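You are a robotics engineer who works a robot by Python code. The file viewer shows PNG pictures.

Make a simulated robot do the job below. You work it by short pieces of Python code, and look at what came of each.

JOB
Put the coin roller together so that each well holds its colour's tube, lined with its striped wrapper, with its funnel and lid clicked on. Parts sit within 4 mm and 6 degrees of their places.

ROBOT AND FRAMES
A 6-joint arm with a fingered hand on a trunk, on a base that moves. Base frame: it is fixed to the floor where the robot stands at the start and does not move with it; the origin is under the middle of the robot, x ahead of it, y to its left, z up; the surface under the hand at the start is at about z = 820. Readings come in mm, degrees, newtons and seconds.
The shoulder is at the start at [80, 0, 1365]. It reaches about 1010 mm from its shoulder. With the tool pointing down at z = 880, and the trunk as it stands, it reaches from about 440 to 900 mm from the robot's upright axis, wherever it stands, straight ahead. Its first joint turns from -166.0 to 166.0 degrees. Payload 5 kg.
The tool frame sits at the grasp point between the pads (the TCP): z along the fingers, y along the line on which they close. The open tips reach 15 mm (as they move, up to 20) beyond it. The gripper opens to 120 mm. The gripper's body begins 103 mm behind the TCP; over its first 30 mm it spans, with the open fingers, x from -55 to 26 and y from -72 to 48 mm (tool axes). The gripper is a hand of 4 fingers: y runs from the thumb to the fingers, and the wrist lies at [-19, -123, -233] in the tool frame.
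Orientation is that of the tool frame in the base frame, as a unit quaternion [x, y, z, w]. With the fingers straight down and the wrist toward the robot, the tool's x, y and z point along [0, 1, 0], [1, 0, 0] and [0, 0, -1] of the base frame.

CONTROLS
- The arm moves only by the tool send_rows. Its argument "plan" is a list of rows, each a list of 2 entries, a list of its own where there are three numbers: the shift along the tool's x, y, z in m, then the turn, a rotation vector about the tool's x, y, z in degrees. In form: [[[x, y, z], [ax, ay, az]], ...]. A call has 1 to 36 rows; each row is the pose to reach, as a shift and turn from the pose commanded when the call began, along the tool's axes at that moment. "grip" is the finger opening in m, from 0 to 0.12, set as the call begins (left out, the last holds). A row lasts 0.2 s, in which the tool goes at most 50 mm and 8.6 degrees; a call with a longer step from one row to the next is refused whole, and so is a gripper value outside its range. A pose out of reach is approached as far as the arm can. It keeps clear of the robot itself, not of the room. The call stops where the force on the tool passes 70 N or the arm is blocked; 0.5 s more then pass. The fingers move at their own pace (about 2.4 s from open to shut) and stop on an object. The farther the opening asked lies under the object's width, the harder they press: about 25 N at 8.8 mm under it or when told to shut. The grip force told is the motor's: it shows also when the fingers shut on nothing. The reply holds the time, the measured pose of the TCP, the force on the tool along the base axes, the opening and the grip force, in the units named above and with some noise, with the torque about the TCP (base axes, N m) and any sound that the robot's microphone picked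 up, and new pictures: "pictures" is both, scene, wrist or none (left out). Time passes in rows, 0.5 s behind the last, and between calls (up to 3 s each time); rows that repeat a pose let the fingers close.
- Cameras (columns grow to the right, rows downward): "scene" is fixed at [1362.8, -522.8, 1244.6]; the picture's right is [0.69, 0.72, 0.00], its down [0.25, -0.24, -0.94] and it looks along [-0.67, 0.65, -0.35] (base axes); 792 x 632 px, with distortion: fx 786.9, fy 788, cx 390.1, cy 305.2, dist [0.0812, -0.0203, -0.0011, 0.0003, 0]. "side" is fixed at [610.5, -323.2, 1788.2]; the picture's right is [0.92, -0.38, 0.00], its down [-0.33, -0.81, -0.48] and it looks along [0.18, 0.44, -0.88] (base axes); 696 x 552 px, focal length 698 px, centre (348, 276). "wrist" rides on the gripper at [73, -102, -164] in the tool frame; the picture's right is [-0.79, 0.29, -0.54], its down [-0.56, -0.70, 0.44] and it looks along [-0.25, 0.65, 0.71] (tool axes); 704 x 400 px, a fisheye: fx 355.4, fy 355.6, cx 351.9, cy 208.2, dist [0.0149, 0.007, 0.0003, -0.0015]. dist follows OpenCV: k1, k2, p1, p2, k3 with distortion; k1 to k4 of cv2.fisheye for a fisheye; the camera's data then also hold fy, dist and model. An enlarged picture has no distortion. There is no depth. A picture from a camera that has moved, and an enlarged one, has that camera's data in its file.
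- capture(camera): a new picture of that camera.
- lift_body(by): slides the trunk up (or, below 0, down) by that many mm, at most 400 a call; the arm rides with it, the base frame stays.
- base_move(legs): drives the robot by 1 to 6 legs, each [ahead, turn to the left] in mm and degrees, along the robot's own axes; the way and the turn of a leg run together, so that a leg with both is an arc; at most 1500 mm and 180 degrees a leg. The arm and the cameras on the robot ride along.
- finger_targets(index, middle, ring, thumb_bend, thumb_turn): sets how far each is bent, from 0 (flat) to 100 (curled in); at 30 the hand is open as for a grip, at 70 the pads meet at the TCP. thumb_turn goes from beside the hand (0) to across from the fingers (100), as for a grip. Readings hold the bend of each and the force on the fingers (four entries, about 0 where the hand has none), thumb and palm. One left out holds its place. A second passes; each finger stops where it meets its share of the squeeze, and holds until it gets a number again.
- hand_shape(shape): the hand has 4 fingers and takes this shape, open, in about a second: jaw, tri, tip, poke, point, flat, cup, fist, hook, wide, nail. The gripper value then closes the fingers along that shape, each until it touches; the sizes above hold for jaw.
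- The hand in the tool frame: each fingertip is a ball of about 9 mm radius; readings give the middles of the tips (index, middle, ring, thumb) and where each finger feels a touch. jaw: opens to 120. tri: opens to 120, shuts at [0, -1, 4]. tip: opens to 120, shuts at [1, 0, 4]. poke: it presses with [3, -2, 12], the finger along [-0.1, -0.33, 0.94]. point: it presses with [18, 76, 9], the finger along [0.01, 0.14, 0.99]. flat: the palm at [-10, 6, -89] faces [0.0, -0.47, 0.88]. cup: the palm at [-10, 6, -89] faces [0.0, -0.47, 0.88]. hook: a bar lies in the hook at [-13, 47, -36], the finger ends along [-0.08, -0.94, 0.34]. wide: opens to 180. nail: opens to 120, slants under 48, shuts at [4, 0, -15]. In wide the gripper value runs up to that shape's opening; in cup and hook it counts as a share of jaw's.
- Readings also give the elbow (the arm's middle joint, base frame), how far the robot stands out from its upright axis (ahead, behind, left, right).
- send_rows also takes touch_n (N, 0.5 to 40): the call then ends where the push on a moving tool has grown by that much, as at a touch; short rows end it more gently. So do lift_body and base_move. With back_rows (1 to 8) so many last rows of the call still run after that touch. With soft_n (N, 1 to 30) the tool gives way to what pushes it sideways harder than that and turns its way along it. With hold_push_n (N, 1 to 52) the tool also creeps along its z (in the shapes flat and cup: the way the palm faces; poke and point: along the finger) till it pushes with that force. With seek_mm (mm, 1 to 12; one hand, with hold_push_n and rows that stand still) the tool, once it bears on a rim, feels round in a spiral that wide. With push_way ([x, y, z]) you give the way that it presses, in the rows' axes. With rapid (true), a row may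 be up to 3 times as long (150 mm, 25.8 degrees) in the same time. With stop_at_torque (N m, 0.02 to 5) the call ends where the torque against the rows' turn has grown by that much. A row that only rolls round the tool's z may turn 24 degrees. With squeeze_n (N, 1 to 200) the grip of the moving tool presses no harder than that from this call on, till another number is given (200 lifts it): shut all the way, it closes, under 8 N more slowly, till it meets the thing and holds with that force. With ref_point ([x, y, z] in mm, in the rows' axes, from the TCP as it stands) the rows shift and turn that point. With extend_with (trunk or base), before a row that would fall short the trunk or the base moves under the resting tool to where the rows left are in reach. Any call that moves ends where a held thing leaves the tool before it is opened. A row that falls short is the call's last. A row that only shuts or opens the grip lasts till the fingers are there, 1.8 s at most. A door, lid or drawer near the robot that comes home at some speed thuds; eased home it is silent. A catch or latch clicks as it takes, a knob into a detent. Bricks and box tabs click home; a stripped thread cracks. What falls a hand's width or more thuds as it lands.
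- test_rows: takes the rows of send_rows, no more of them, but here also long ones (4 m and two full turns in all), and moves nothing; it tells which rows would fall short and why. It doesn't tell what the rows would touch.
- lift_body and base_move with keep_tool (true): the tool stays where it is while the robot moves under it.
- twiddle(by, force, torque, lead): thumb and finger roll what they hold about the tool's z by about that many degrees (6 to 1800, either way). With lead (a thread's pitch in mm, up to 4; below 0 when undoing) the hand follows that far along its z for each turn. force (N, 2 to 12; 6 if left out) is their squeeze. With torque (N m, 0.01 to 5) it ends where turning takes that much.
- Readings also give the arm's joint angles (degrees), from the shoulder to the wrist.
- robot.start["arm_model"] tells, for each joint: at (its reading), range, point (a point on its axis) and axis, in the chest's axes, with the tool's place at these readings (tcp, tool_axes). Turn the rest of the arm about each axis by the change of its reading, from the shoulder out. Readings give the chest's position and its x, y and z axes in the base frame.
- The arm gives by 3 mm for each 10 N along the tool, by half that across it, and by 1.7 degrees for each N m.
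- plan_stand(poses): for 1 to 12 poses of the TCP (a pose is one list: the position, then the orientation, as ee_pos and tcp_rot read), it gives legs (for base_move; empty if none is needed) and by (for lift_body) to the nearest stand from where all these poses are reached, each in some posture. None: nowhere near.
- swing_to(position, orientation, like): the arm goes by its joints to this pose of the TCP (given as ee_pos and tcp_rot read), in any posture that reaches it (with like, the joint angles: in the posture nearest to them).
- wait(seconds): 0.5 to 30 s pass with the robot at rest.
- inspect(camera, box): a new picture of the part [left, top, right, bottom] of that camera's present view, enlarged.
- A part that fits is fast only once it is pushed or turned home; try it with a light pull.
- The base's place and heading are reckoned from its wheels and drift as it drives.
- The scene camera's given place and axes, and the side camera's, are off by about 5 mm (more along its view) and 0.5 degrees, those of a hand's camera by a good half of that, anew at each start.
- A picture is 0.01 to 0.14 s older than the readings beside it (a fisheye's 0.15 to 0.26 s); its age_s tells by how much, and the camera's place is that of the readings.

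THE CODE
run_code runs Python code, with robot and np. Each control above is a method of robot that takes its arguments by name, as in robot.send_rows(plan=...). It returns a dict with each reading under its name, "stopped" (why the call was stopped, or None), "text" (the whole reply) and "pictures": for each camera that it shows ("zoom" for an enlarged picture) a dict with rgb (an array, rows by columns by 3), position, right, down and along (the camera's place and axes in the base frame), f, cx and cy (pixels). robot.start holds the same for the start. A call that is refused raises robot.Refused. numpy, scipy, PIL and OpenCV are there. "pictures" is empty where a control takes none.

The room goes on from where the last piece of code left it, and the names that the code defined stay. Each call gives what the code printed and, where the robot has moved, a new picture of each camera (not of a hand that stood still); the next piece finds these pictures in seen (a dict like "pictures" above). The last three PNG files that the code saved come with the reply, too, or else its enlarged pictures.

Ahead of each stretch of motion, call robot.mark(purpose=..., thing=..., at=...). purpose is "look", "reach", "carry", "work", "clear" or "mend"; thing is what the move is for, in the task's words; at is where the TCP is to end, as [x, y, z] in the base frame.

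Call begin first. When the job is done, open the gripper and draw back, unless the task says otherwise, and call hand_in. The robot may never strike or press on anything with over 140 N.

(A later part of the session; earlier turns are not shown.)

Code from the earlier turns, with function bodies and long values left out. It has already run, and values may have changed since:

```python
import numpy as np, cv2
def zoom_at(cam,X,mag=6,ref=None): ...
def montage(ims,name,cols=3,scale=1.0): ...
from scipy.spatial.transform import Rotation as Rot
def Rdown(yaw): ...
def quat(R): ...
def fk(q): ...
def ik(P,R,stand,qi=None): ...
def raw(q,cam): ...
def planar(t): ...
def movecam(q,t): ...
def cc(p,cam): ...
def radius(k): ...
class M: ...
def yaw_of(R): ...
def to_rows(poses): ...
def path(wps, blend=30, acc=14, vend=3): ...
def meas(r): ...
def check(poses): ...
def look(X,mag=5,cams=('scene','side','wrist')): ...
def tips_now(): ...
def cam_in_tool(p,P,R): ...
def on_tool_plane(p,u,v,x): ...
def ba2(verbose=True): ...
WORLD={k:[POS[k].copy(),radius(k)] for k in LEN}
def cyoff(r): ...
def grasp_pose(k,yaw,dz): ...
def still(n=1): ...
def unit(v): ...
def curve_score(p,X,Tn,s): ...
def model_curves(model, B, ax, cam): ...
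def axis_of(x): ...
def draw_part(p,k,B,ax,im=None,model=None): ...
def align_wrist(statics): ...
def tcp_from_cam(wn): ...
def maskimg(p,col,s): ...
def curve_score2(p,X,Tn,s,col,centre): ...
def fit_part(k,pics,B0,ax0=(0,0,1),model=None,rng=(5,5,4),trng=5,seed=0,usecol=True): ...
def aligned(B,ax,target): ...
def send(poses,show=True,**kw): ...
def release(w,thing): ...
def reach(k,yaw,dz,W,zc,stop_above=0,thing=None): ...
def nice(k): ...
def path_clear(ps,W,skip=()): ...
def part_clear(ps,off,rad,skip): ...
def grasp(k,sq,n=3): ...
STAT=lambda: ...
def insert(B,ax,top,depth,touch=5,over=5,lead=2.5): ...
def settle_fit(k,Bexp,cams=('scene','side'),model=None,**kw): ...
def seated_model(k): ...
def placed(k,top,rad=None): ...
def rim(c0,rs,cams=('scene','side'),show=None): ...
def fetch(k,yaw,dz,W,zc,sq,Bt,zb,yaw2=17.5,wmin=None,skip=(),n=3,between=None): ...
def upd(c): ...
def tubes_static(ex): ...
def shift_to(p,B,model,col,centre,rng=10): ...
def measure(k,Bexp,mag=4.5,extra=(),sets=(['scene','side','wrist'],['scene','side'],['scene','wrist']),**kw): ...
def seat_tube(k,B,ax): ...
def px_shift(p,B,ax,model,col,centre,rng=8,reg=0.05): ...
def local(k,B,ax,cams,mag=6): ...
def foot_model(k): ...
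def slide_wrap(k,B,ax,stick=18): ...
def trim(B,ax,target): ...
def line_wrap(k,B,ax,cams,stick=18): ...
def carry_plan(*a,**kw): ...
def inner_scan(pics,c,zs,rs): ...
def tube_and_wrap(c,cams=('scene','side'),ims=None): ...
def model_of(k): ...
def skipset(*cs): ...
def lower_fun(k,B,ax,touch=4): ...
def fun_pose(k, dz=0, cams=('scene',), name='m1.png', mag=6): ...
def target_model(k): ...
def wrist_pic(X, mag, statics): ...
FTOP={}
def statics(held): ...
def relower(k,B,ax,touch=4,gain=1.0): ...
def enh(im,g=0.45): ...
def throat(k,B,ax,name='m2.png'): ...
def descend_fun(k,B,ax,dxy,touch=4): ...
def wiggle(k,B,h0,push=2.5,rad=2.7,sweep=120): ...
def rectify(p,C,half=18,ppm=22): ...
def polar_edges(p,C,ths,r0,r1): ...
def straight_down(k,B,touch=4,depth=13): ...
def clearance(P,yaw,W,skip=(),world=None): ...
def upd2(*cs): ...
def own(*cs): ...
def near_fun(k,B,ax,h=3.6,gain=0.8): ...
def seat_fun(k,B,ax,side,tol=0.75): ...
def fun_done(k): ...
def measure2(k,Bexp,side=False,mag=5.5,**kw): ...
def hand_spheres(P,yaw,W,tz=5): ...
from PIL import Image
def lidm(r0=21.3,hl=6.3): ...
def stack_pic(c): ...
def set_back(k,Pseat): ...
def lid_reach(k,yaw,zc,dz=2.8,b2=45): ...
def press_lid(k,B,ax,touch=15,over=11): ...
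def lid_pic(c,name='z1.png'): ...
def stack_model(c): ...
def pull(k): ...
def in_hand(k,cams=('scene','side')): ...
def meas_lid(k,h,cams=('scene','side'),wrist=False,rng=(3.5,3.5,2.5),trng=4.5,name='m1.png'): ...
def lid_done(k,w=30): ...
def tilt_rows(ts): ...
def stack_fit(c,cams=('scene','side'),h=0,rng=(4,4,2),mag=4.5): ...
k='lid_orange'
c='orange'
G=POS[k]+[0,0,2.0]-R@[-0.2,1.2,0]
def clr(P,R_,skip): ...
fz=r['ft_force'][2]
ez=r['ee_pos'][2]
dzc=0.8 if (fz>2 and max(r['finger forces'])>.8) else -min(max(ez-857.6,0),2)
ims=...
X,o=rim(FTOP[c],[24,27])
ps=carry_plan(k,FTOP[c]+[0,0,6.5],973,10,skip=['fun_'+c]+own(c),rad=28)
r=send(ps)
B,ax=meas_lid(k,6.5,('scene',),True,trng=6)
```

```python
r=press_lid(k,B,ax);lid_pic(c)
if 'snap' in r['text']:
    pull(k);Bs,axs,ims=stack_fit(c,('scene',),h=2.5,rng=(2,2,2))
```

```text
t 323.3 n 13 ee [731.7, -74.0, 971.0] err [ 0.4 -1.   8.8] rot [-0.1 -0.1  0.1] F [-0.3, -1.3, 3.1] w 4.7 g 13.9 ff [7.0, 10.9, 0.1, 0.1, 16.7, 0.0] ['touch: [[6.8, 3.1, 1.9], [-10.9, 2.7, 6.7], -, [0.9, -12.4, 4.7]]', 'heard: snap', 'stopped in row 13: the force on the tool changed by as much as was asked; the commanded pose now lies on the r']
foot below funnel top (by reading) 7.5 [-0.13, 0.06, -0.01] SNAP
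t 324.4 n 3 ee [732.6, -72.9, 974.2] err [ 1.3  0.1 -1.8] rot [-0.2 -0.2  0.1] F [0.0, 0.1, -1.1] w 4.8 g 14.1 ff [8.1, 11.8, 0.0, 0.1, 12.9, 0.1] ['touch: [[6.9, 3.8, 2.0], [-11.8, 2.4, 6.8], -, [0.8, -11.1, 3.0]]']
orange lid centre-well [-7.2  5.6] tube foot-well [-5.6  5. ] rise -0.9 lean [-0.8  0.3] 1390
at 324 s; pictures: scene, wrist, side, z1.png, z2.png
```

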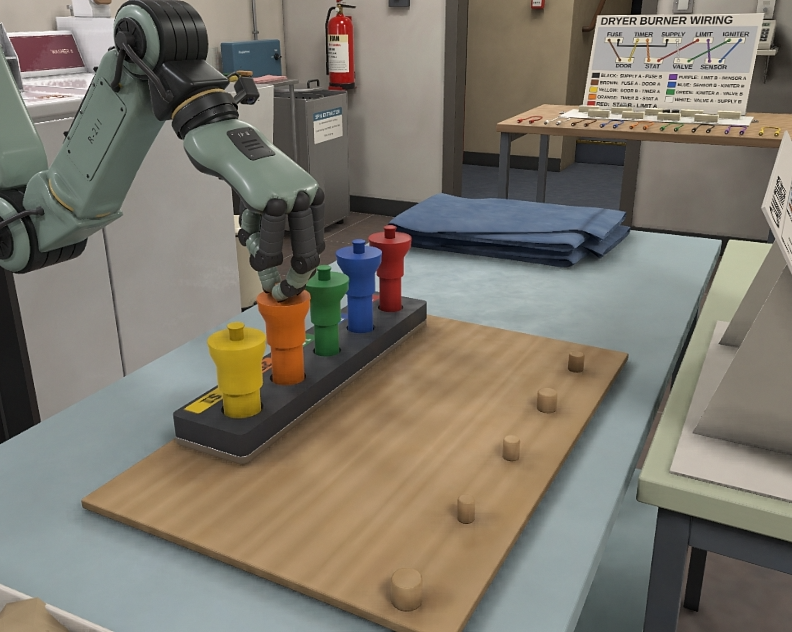

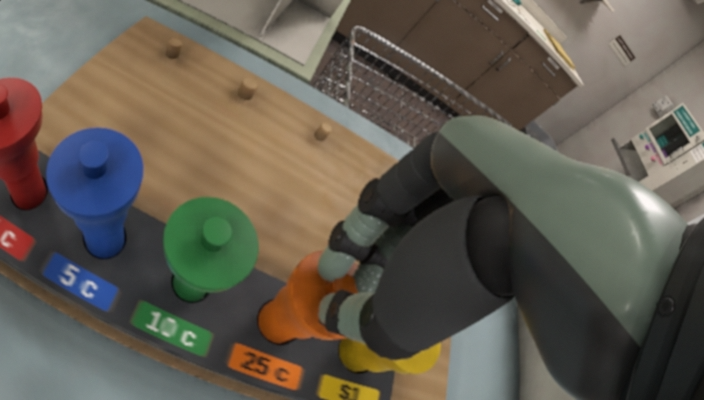

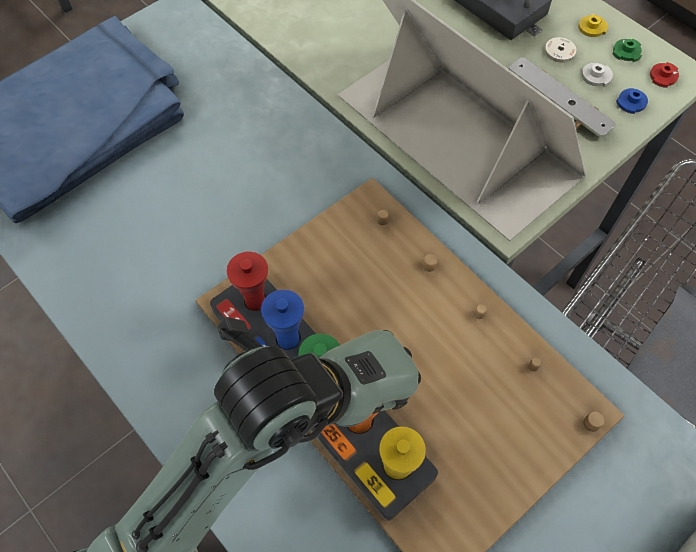

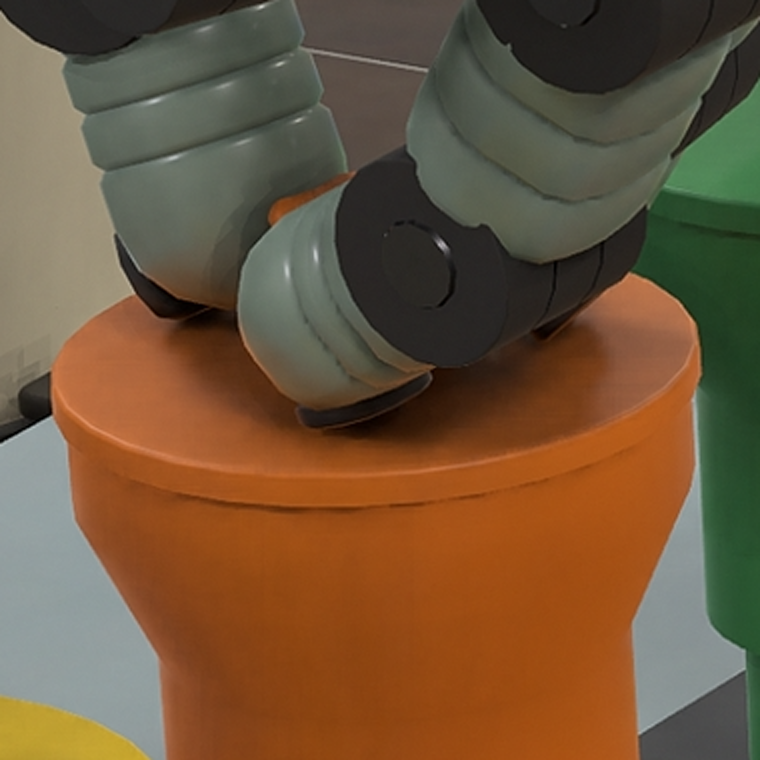

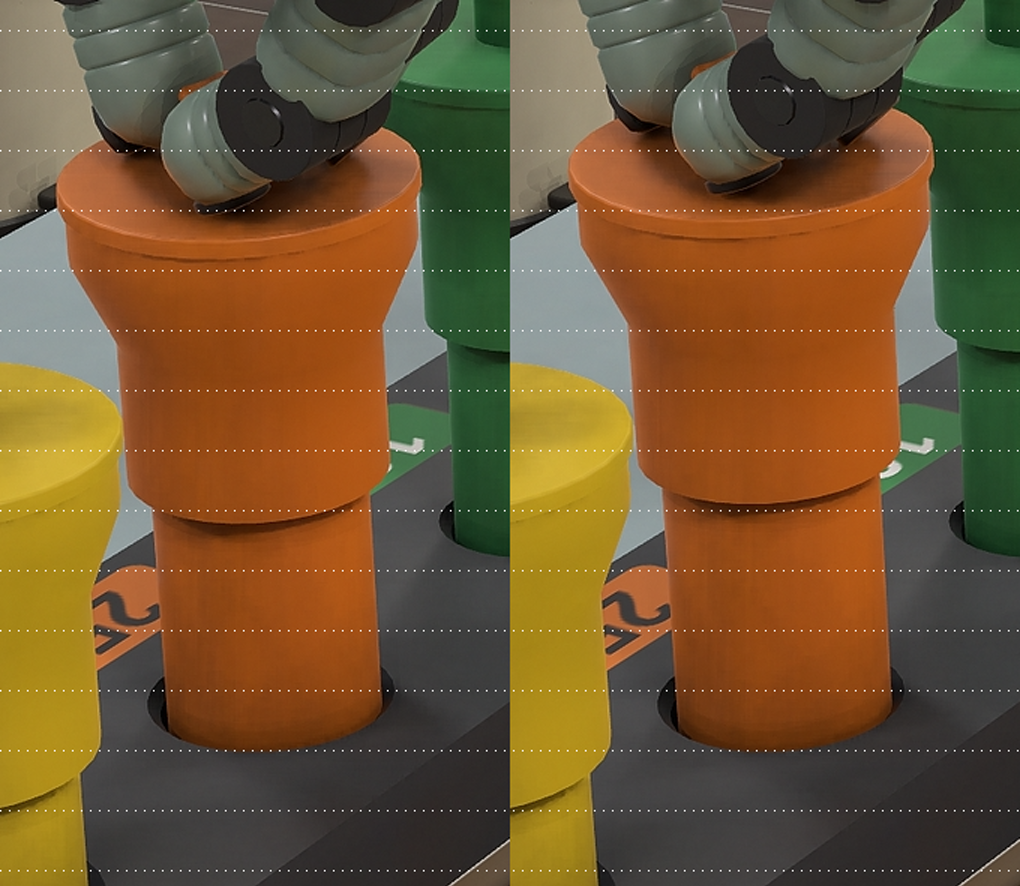

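```python
r=set_back(k,M.Pseat)
placed(k,FTOP[c]+[0,0,3],28);WORLD['knob_'+c]=[FTOP[c]+[0,0,17],8]
Rend=Rot.from_rotvec(np.radians(-18)*np.array([-np.sin(np.radians(18)),np.cos(np.radians(18)),0])).as_matrix()@Rdown(18)
Pend=np.array([680,70,1085.])
robot.mark(purpose='clear',thing=nice(k),at=Pend.tolist())
r=send([(M.P+[0,0,1.0],M.R)]*2,grip=30);print(r['fingertips'])
ps=path([(np.r_[M.P[:2],1030],Rdown(10),24),(Pend,Rend,36)],blend=[24])
for p,R_ in ps:print(p.round(),clr(p,R_,[]))
print(check(ps),robot.test_rows(plan=to_rows(ps))['text'])
```

```text
t 325.2 n 3 ee [732.0, -73.7, 970.5] err [ 0.7 -0.7 -0.2] rot [-0.2 -0.2  0.1] F [-0.5, -1.0, 1.6] w 4.7 g 14.2 ff [8.7, 12.7, 0.0, 0.0, 15.4, 0.0] ['touch: [[6.8, 3.0, 1.8], [-11.0, 3.0, 7.7], -, [2.2, -12.2, 5.1]]']
None
t 326.1 n 2 ee [731.9, -73.4, 970.7] err [ 0.6 -0.4 -1. ] rot [-0.  -0.2  0.1] F [-0.5, -0.7, 0.7] w 8.7 g 0.1 ff [2.2, 2.8, 0.0, 0.0, 0.3, 0.1] ['touch: [[7.5, 6.9, 7.0], [-9.2, 3.5, 6.9], -, [3.8, -24.9, 14.8]]']
[[12.8, 9.0, 5.1], [-11.8, 7.7, 5.1], [-33.7, -4.9, -78.6], [0.0, -20.2, 2.4]]
[731. -73. 984.] (5.4, 'knob_orange')
[ 731.  -73. 1007.] (24.7, 'knob_orange')
[ 729.  -66. 1028.] (45.9, 'knob_orange')
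[ 723.  -49. 1039.] (57.9, 'knob_orange')
[ 712.  -19. 1051.] (69.0, 'knob_green')
[ 701.   12. 1063.] (77.5, 'knob_green')
[ 690.   42. 1074.] (82.1, 'knob_blue')
[ 683.   62. 1082.] (84.0, 'knob_blue')
[ 680.   70. 1085.] (86.0, 'knob_blue')
[] every row is in reach
fingertips at the last pose, as now bent (base frame): [[700.0, 89.0, 1086.0], [707.0, 67.0, 1088.0], [664.0, 30.0, 1144.0], [657.0, 62.0, 1072.0]]
at 327 s; pictures: scene, wrist, side
```

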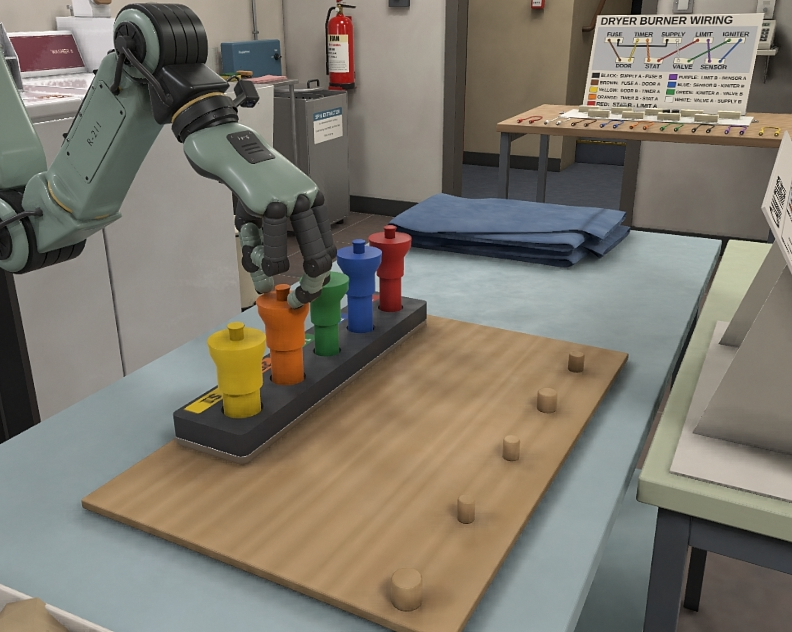

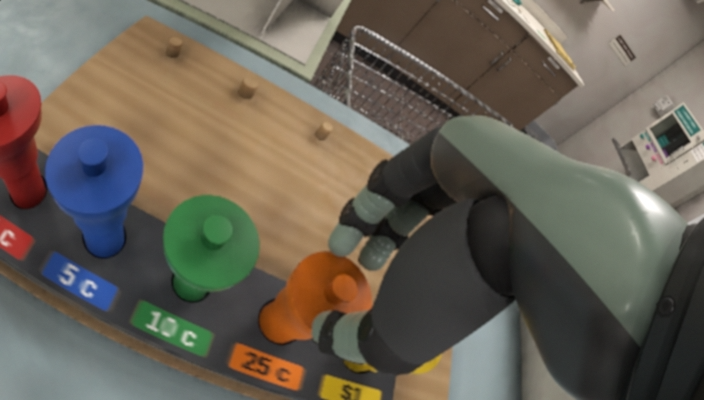

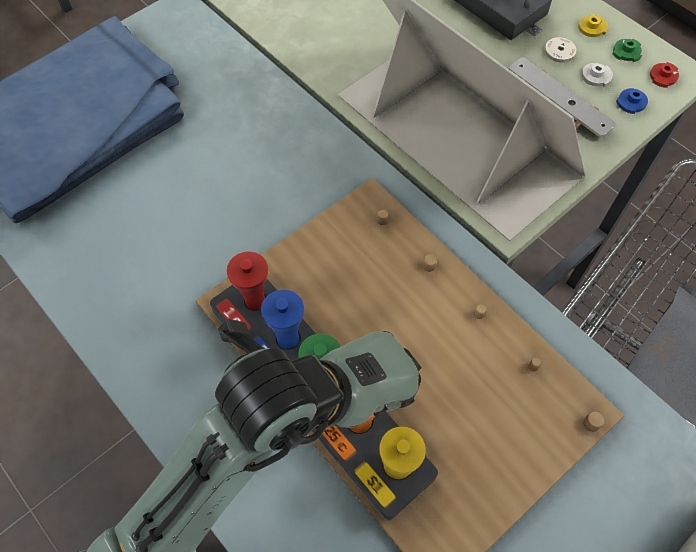

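```python
r=send(ps,grip=80)
ims=[]
for cc_ in('red','blue','green','orange','yellow'):ims.append(stack_fit(cc_)[2])
montage([i[0] for i in ims]+[i[1] for i in ims],'m1.png',5)
p=zoom_at('scene',FTOP['green']-[0,10,45],2.6);Image.fromarray(p['rgb']).resize((1188,948),Image.BICUBIC).save('z1.png')
```

```text
t 329.0 n 9 ee [679.7, 68.2, 1083.4] err [-0.3 -1.8 -1.6] rot [-0.2 -0.2 -0.1] F [0.6, -0.3, -0.2] w 78.1 g 0.0 ff [0.0, 0.0, 0.0, 0.0, 0.0, 0.0] []
red lid centre-well [-0.5 -0.2] tube foot-well [-0.4 -0.3] rise -0.0 lean [-0.1  0. ] 2246
blue lid centre-well [-0.4 -0.6] tube foot-well [-0.4 -0.4] rise -0.0 lean [ 0.  -0.1] 2617
green lid centre-well [-0.3  0.3] tube foot-well [-0.3  0.4] rise -0.0 lean [ 0.  -0.1] 2239
orange lid centre-well [-0.2 -0.1] tube foot-well [-0.1 -0.1] rise 0.0 lean [-0.1  0. ] 2382
yellow lid centre-well [ 0.6 -0.3] tube foot-well [ 0.9 -0.4] rise -0.1 lean [-0.2  0.1] 2383
at 329 s; pictures: scene, wrist, side, z1.png
```

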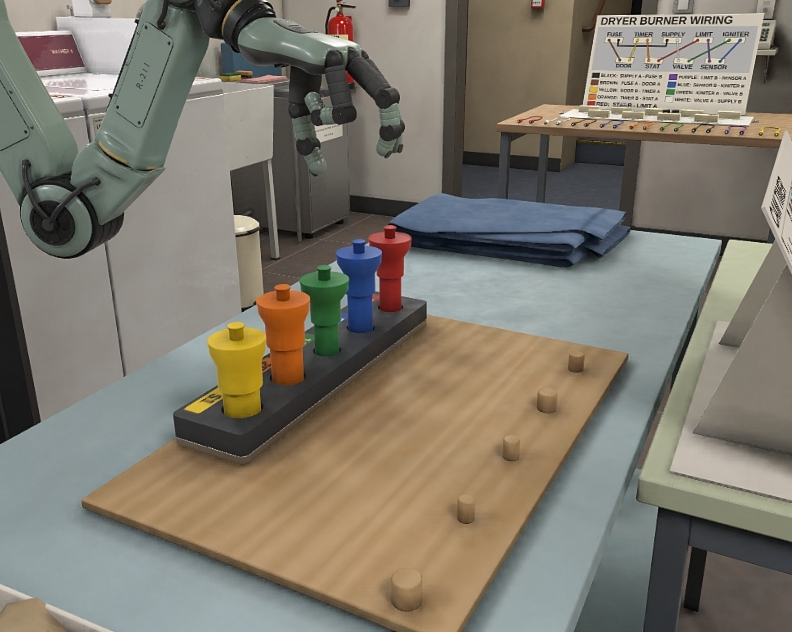

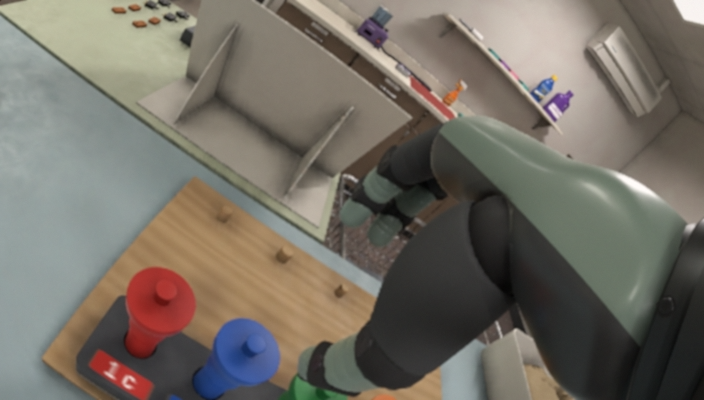

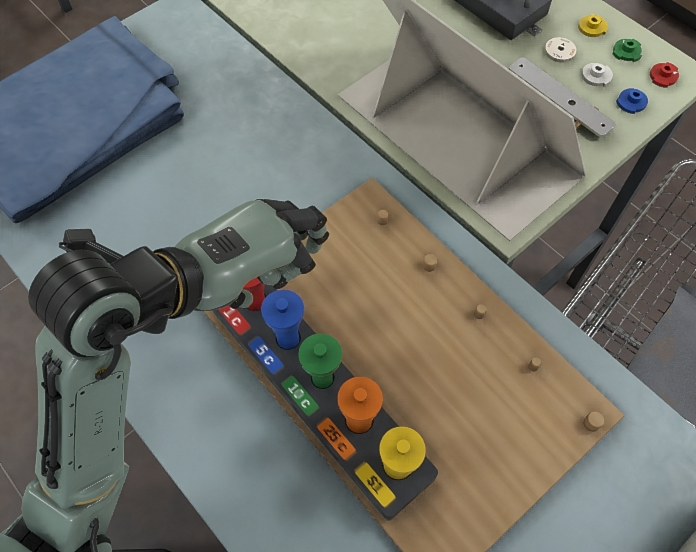

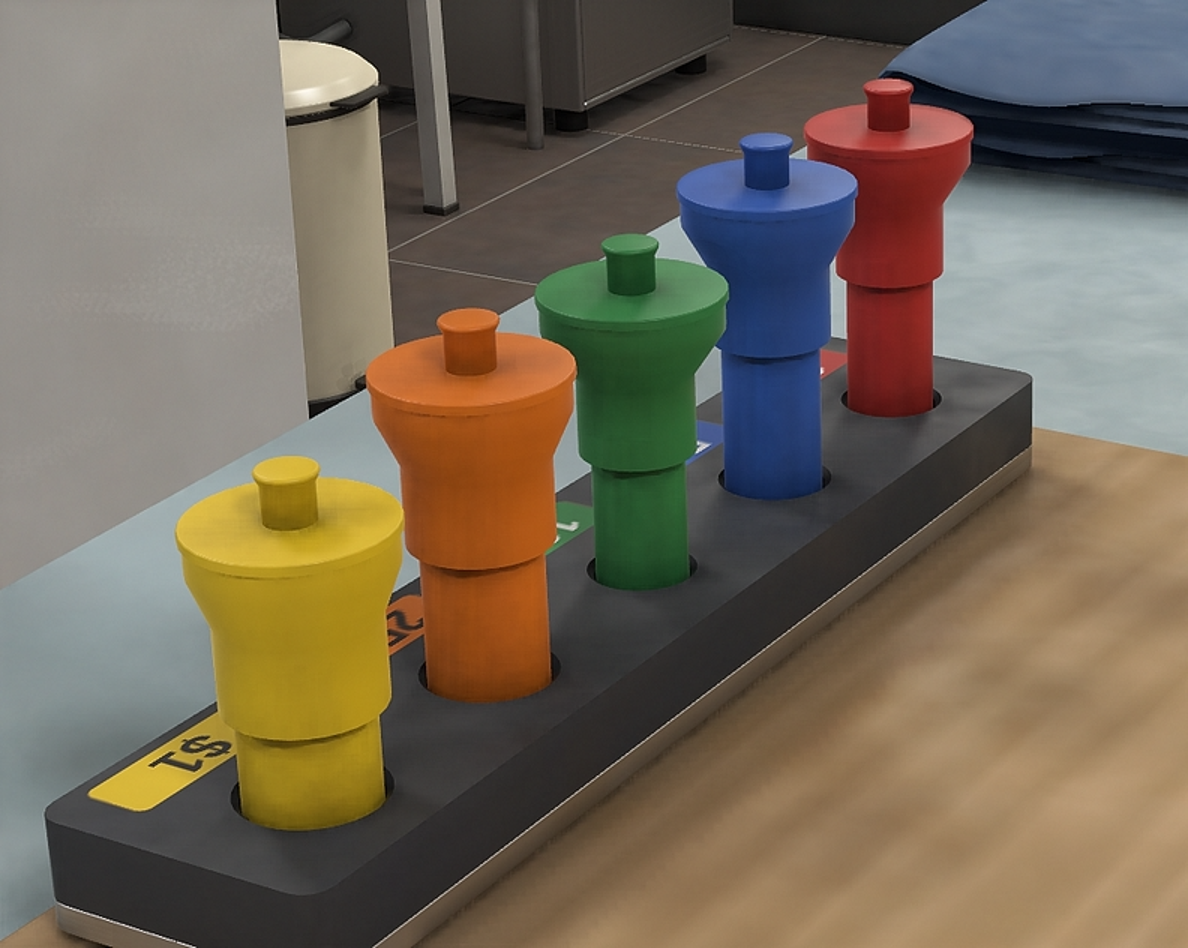

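Request:
hand_in()

```text
Handed in.
```

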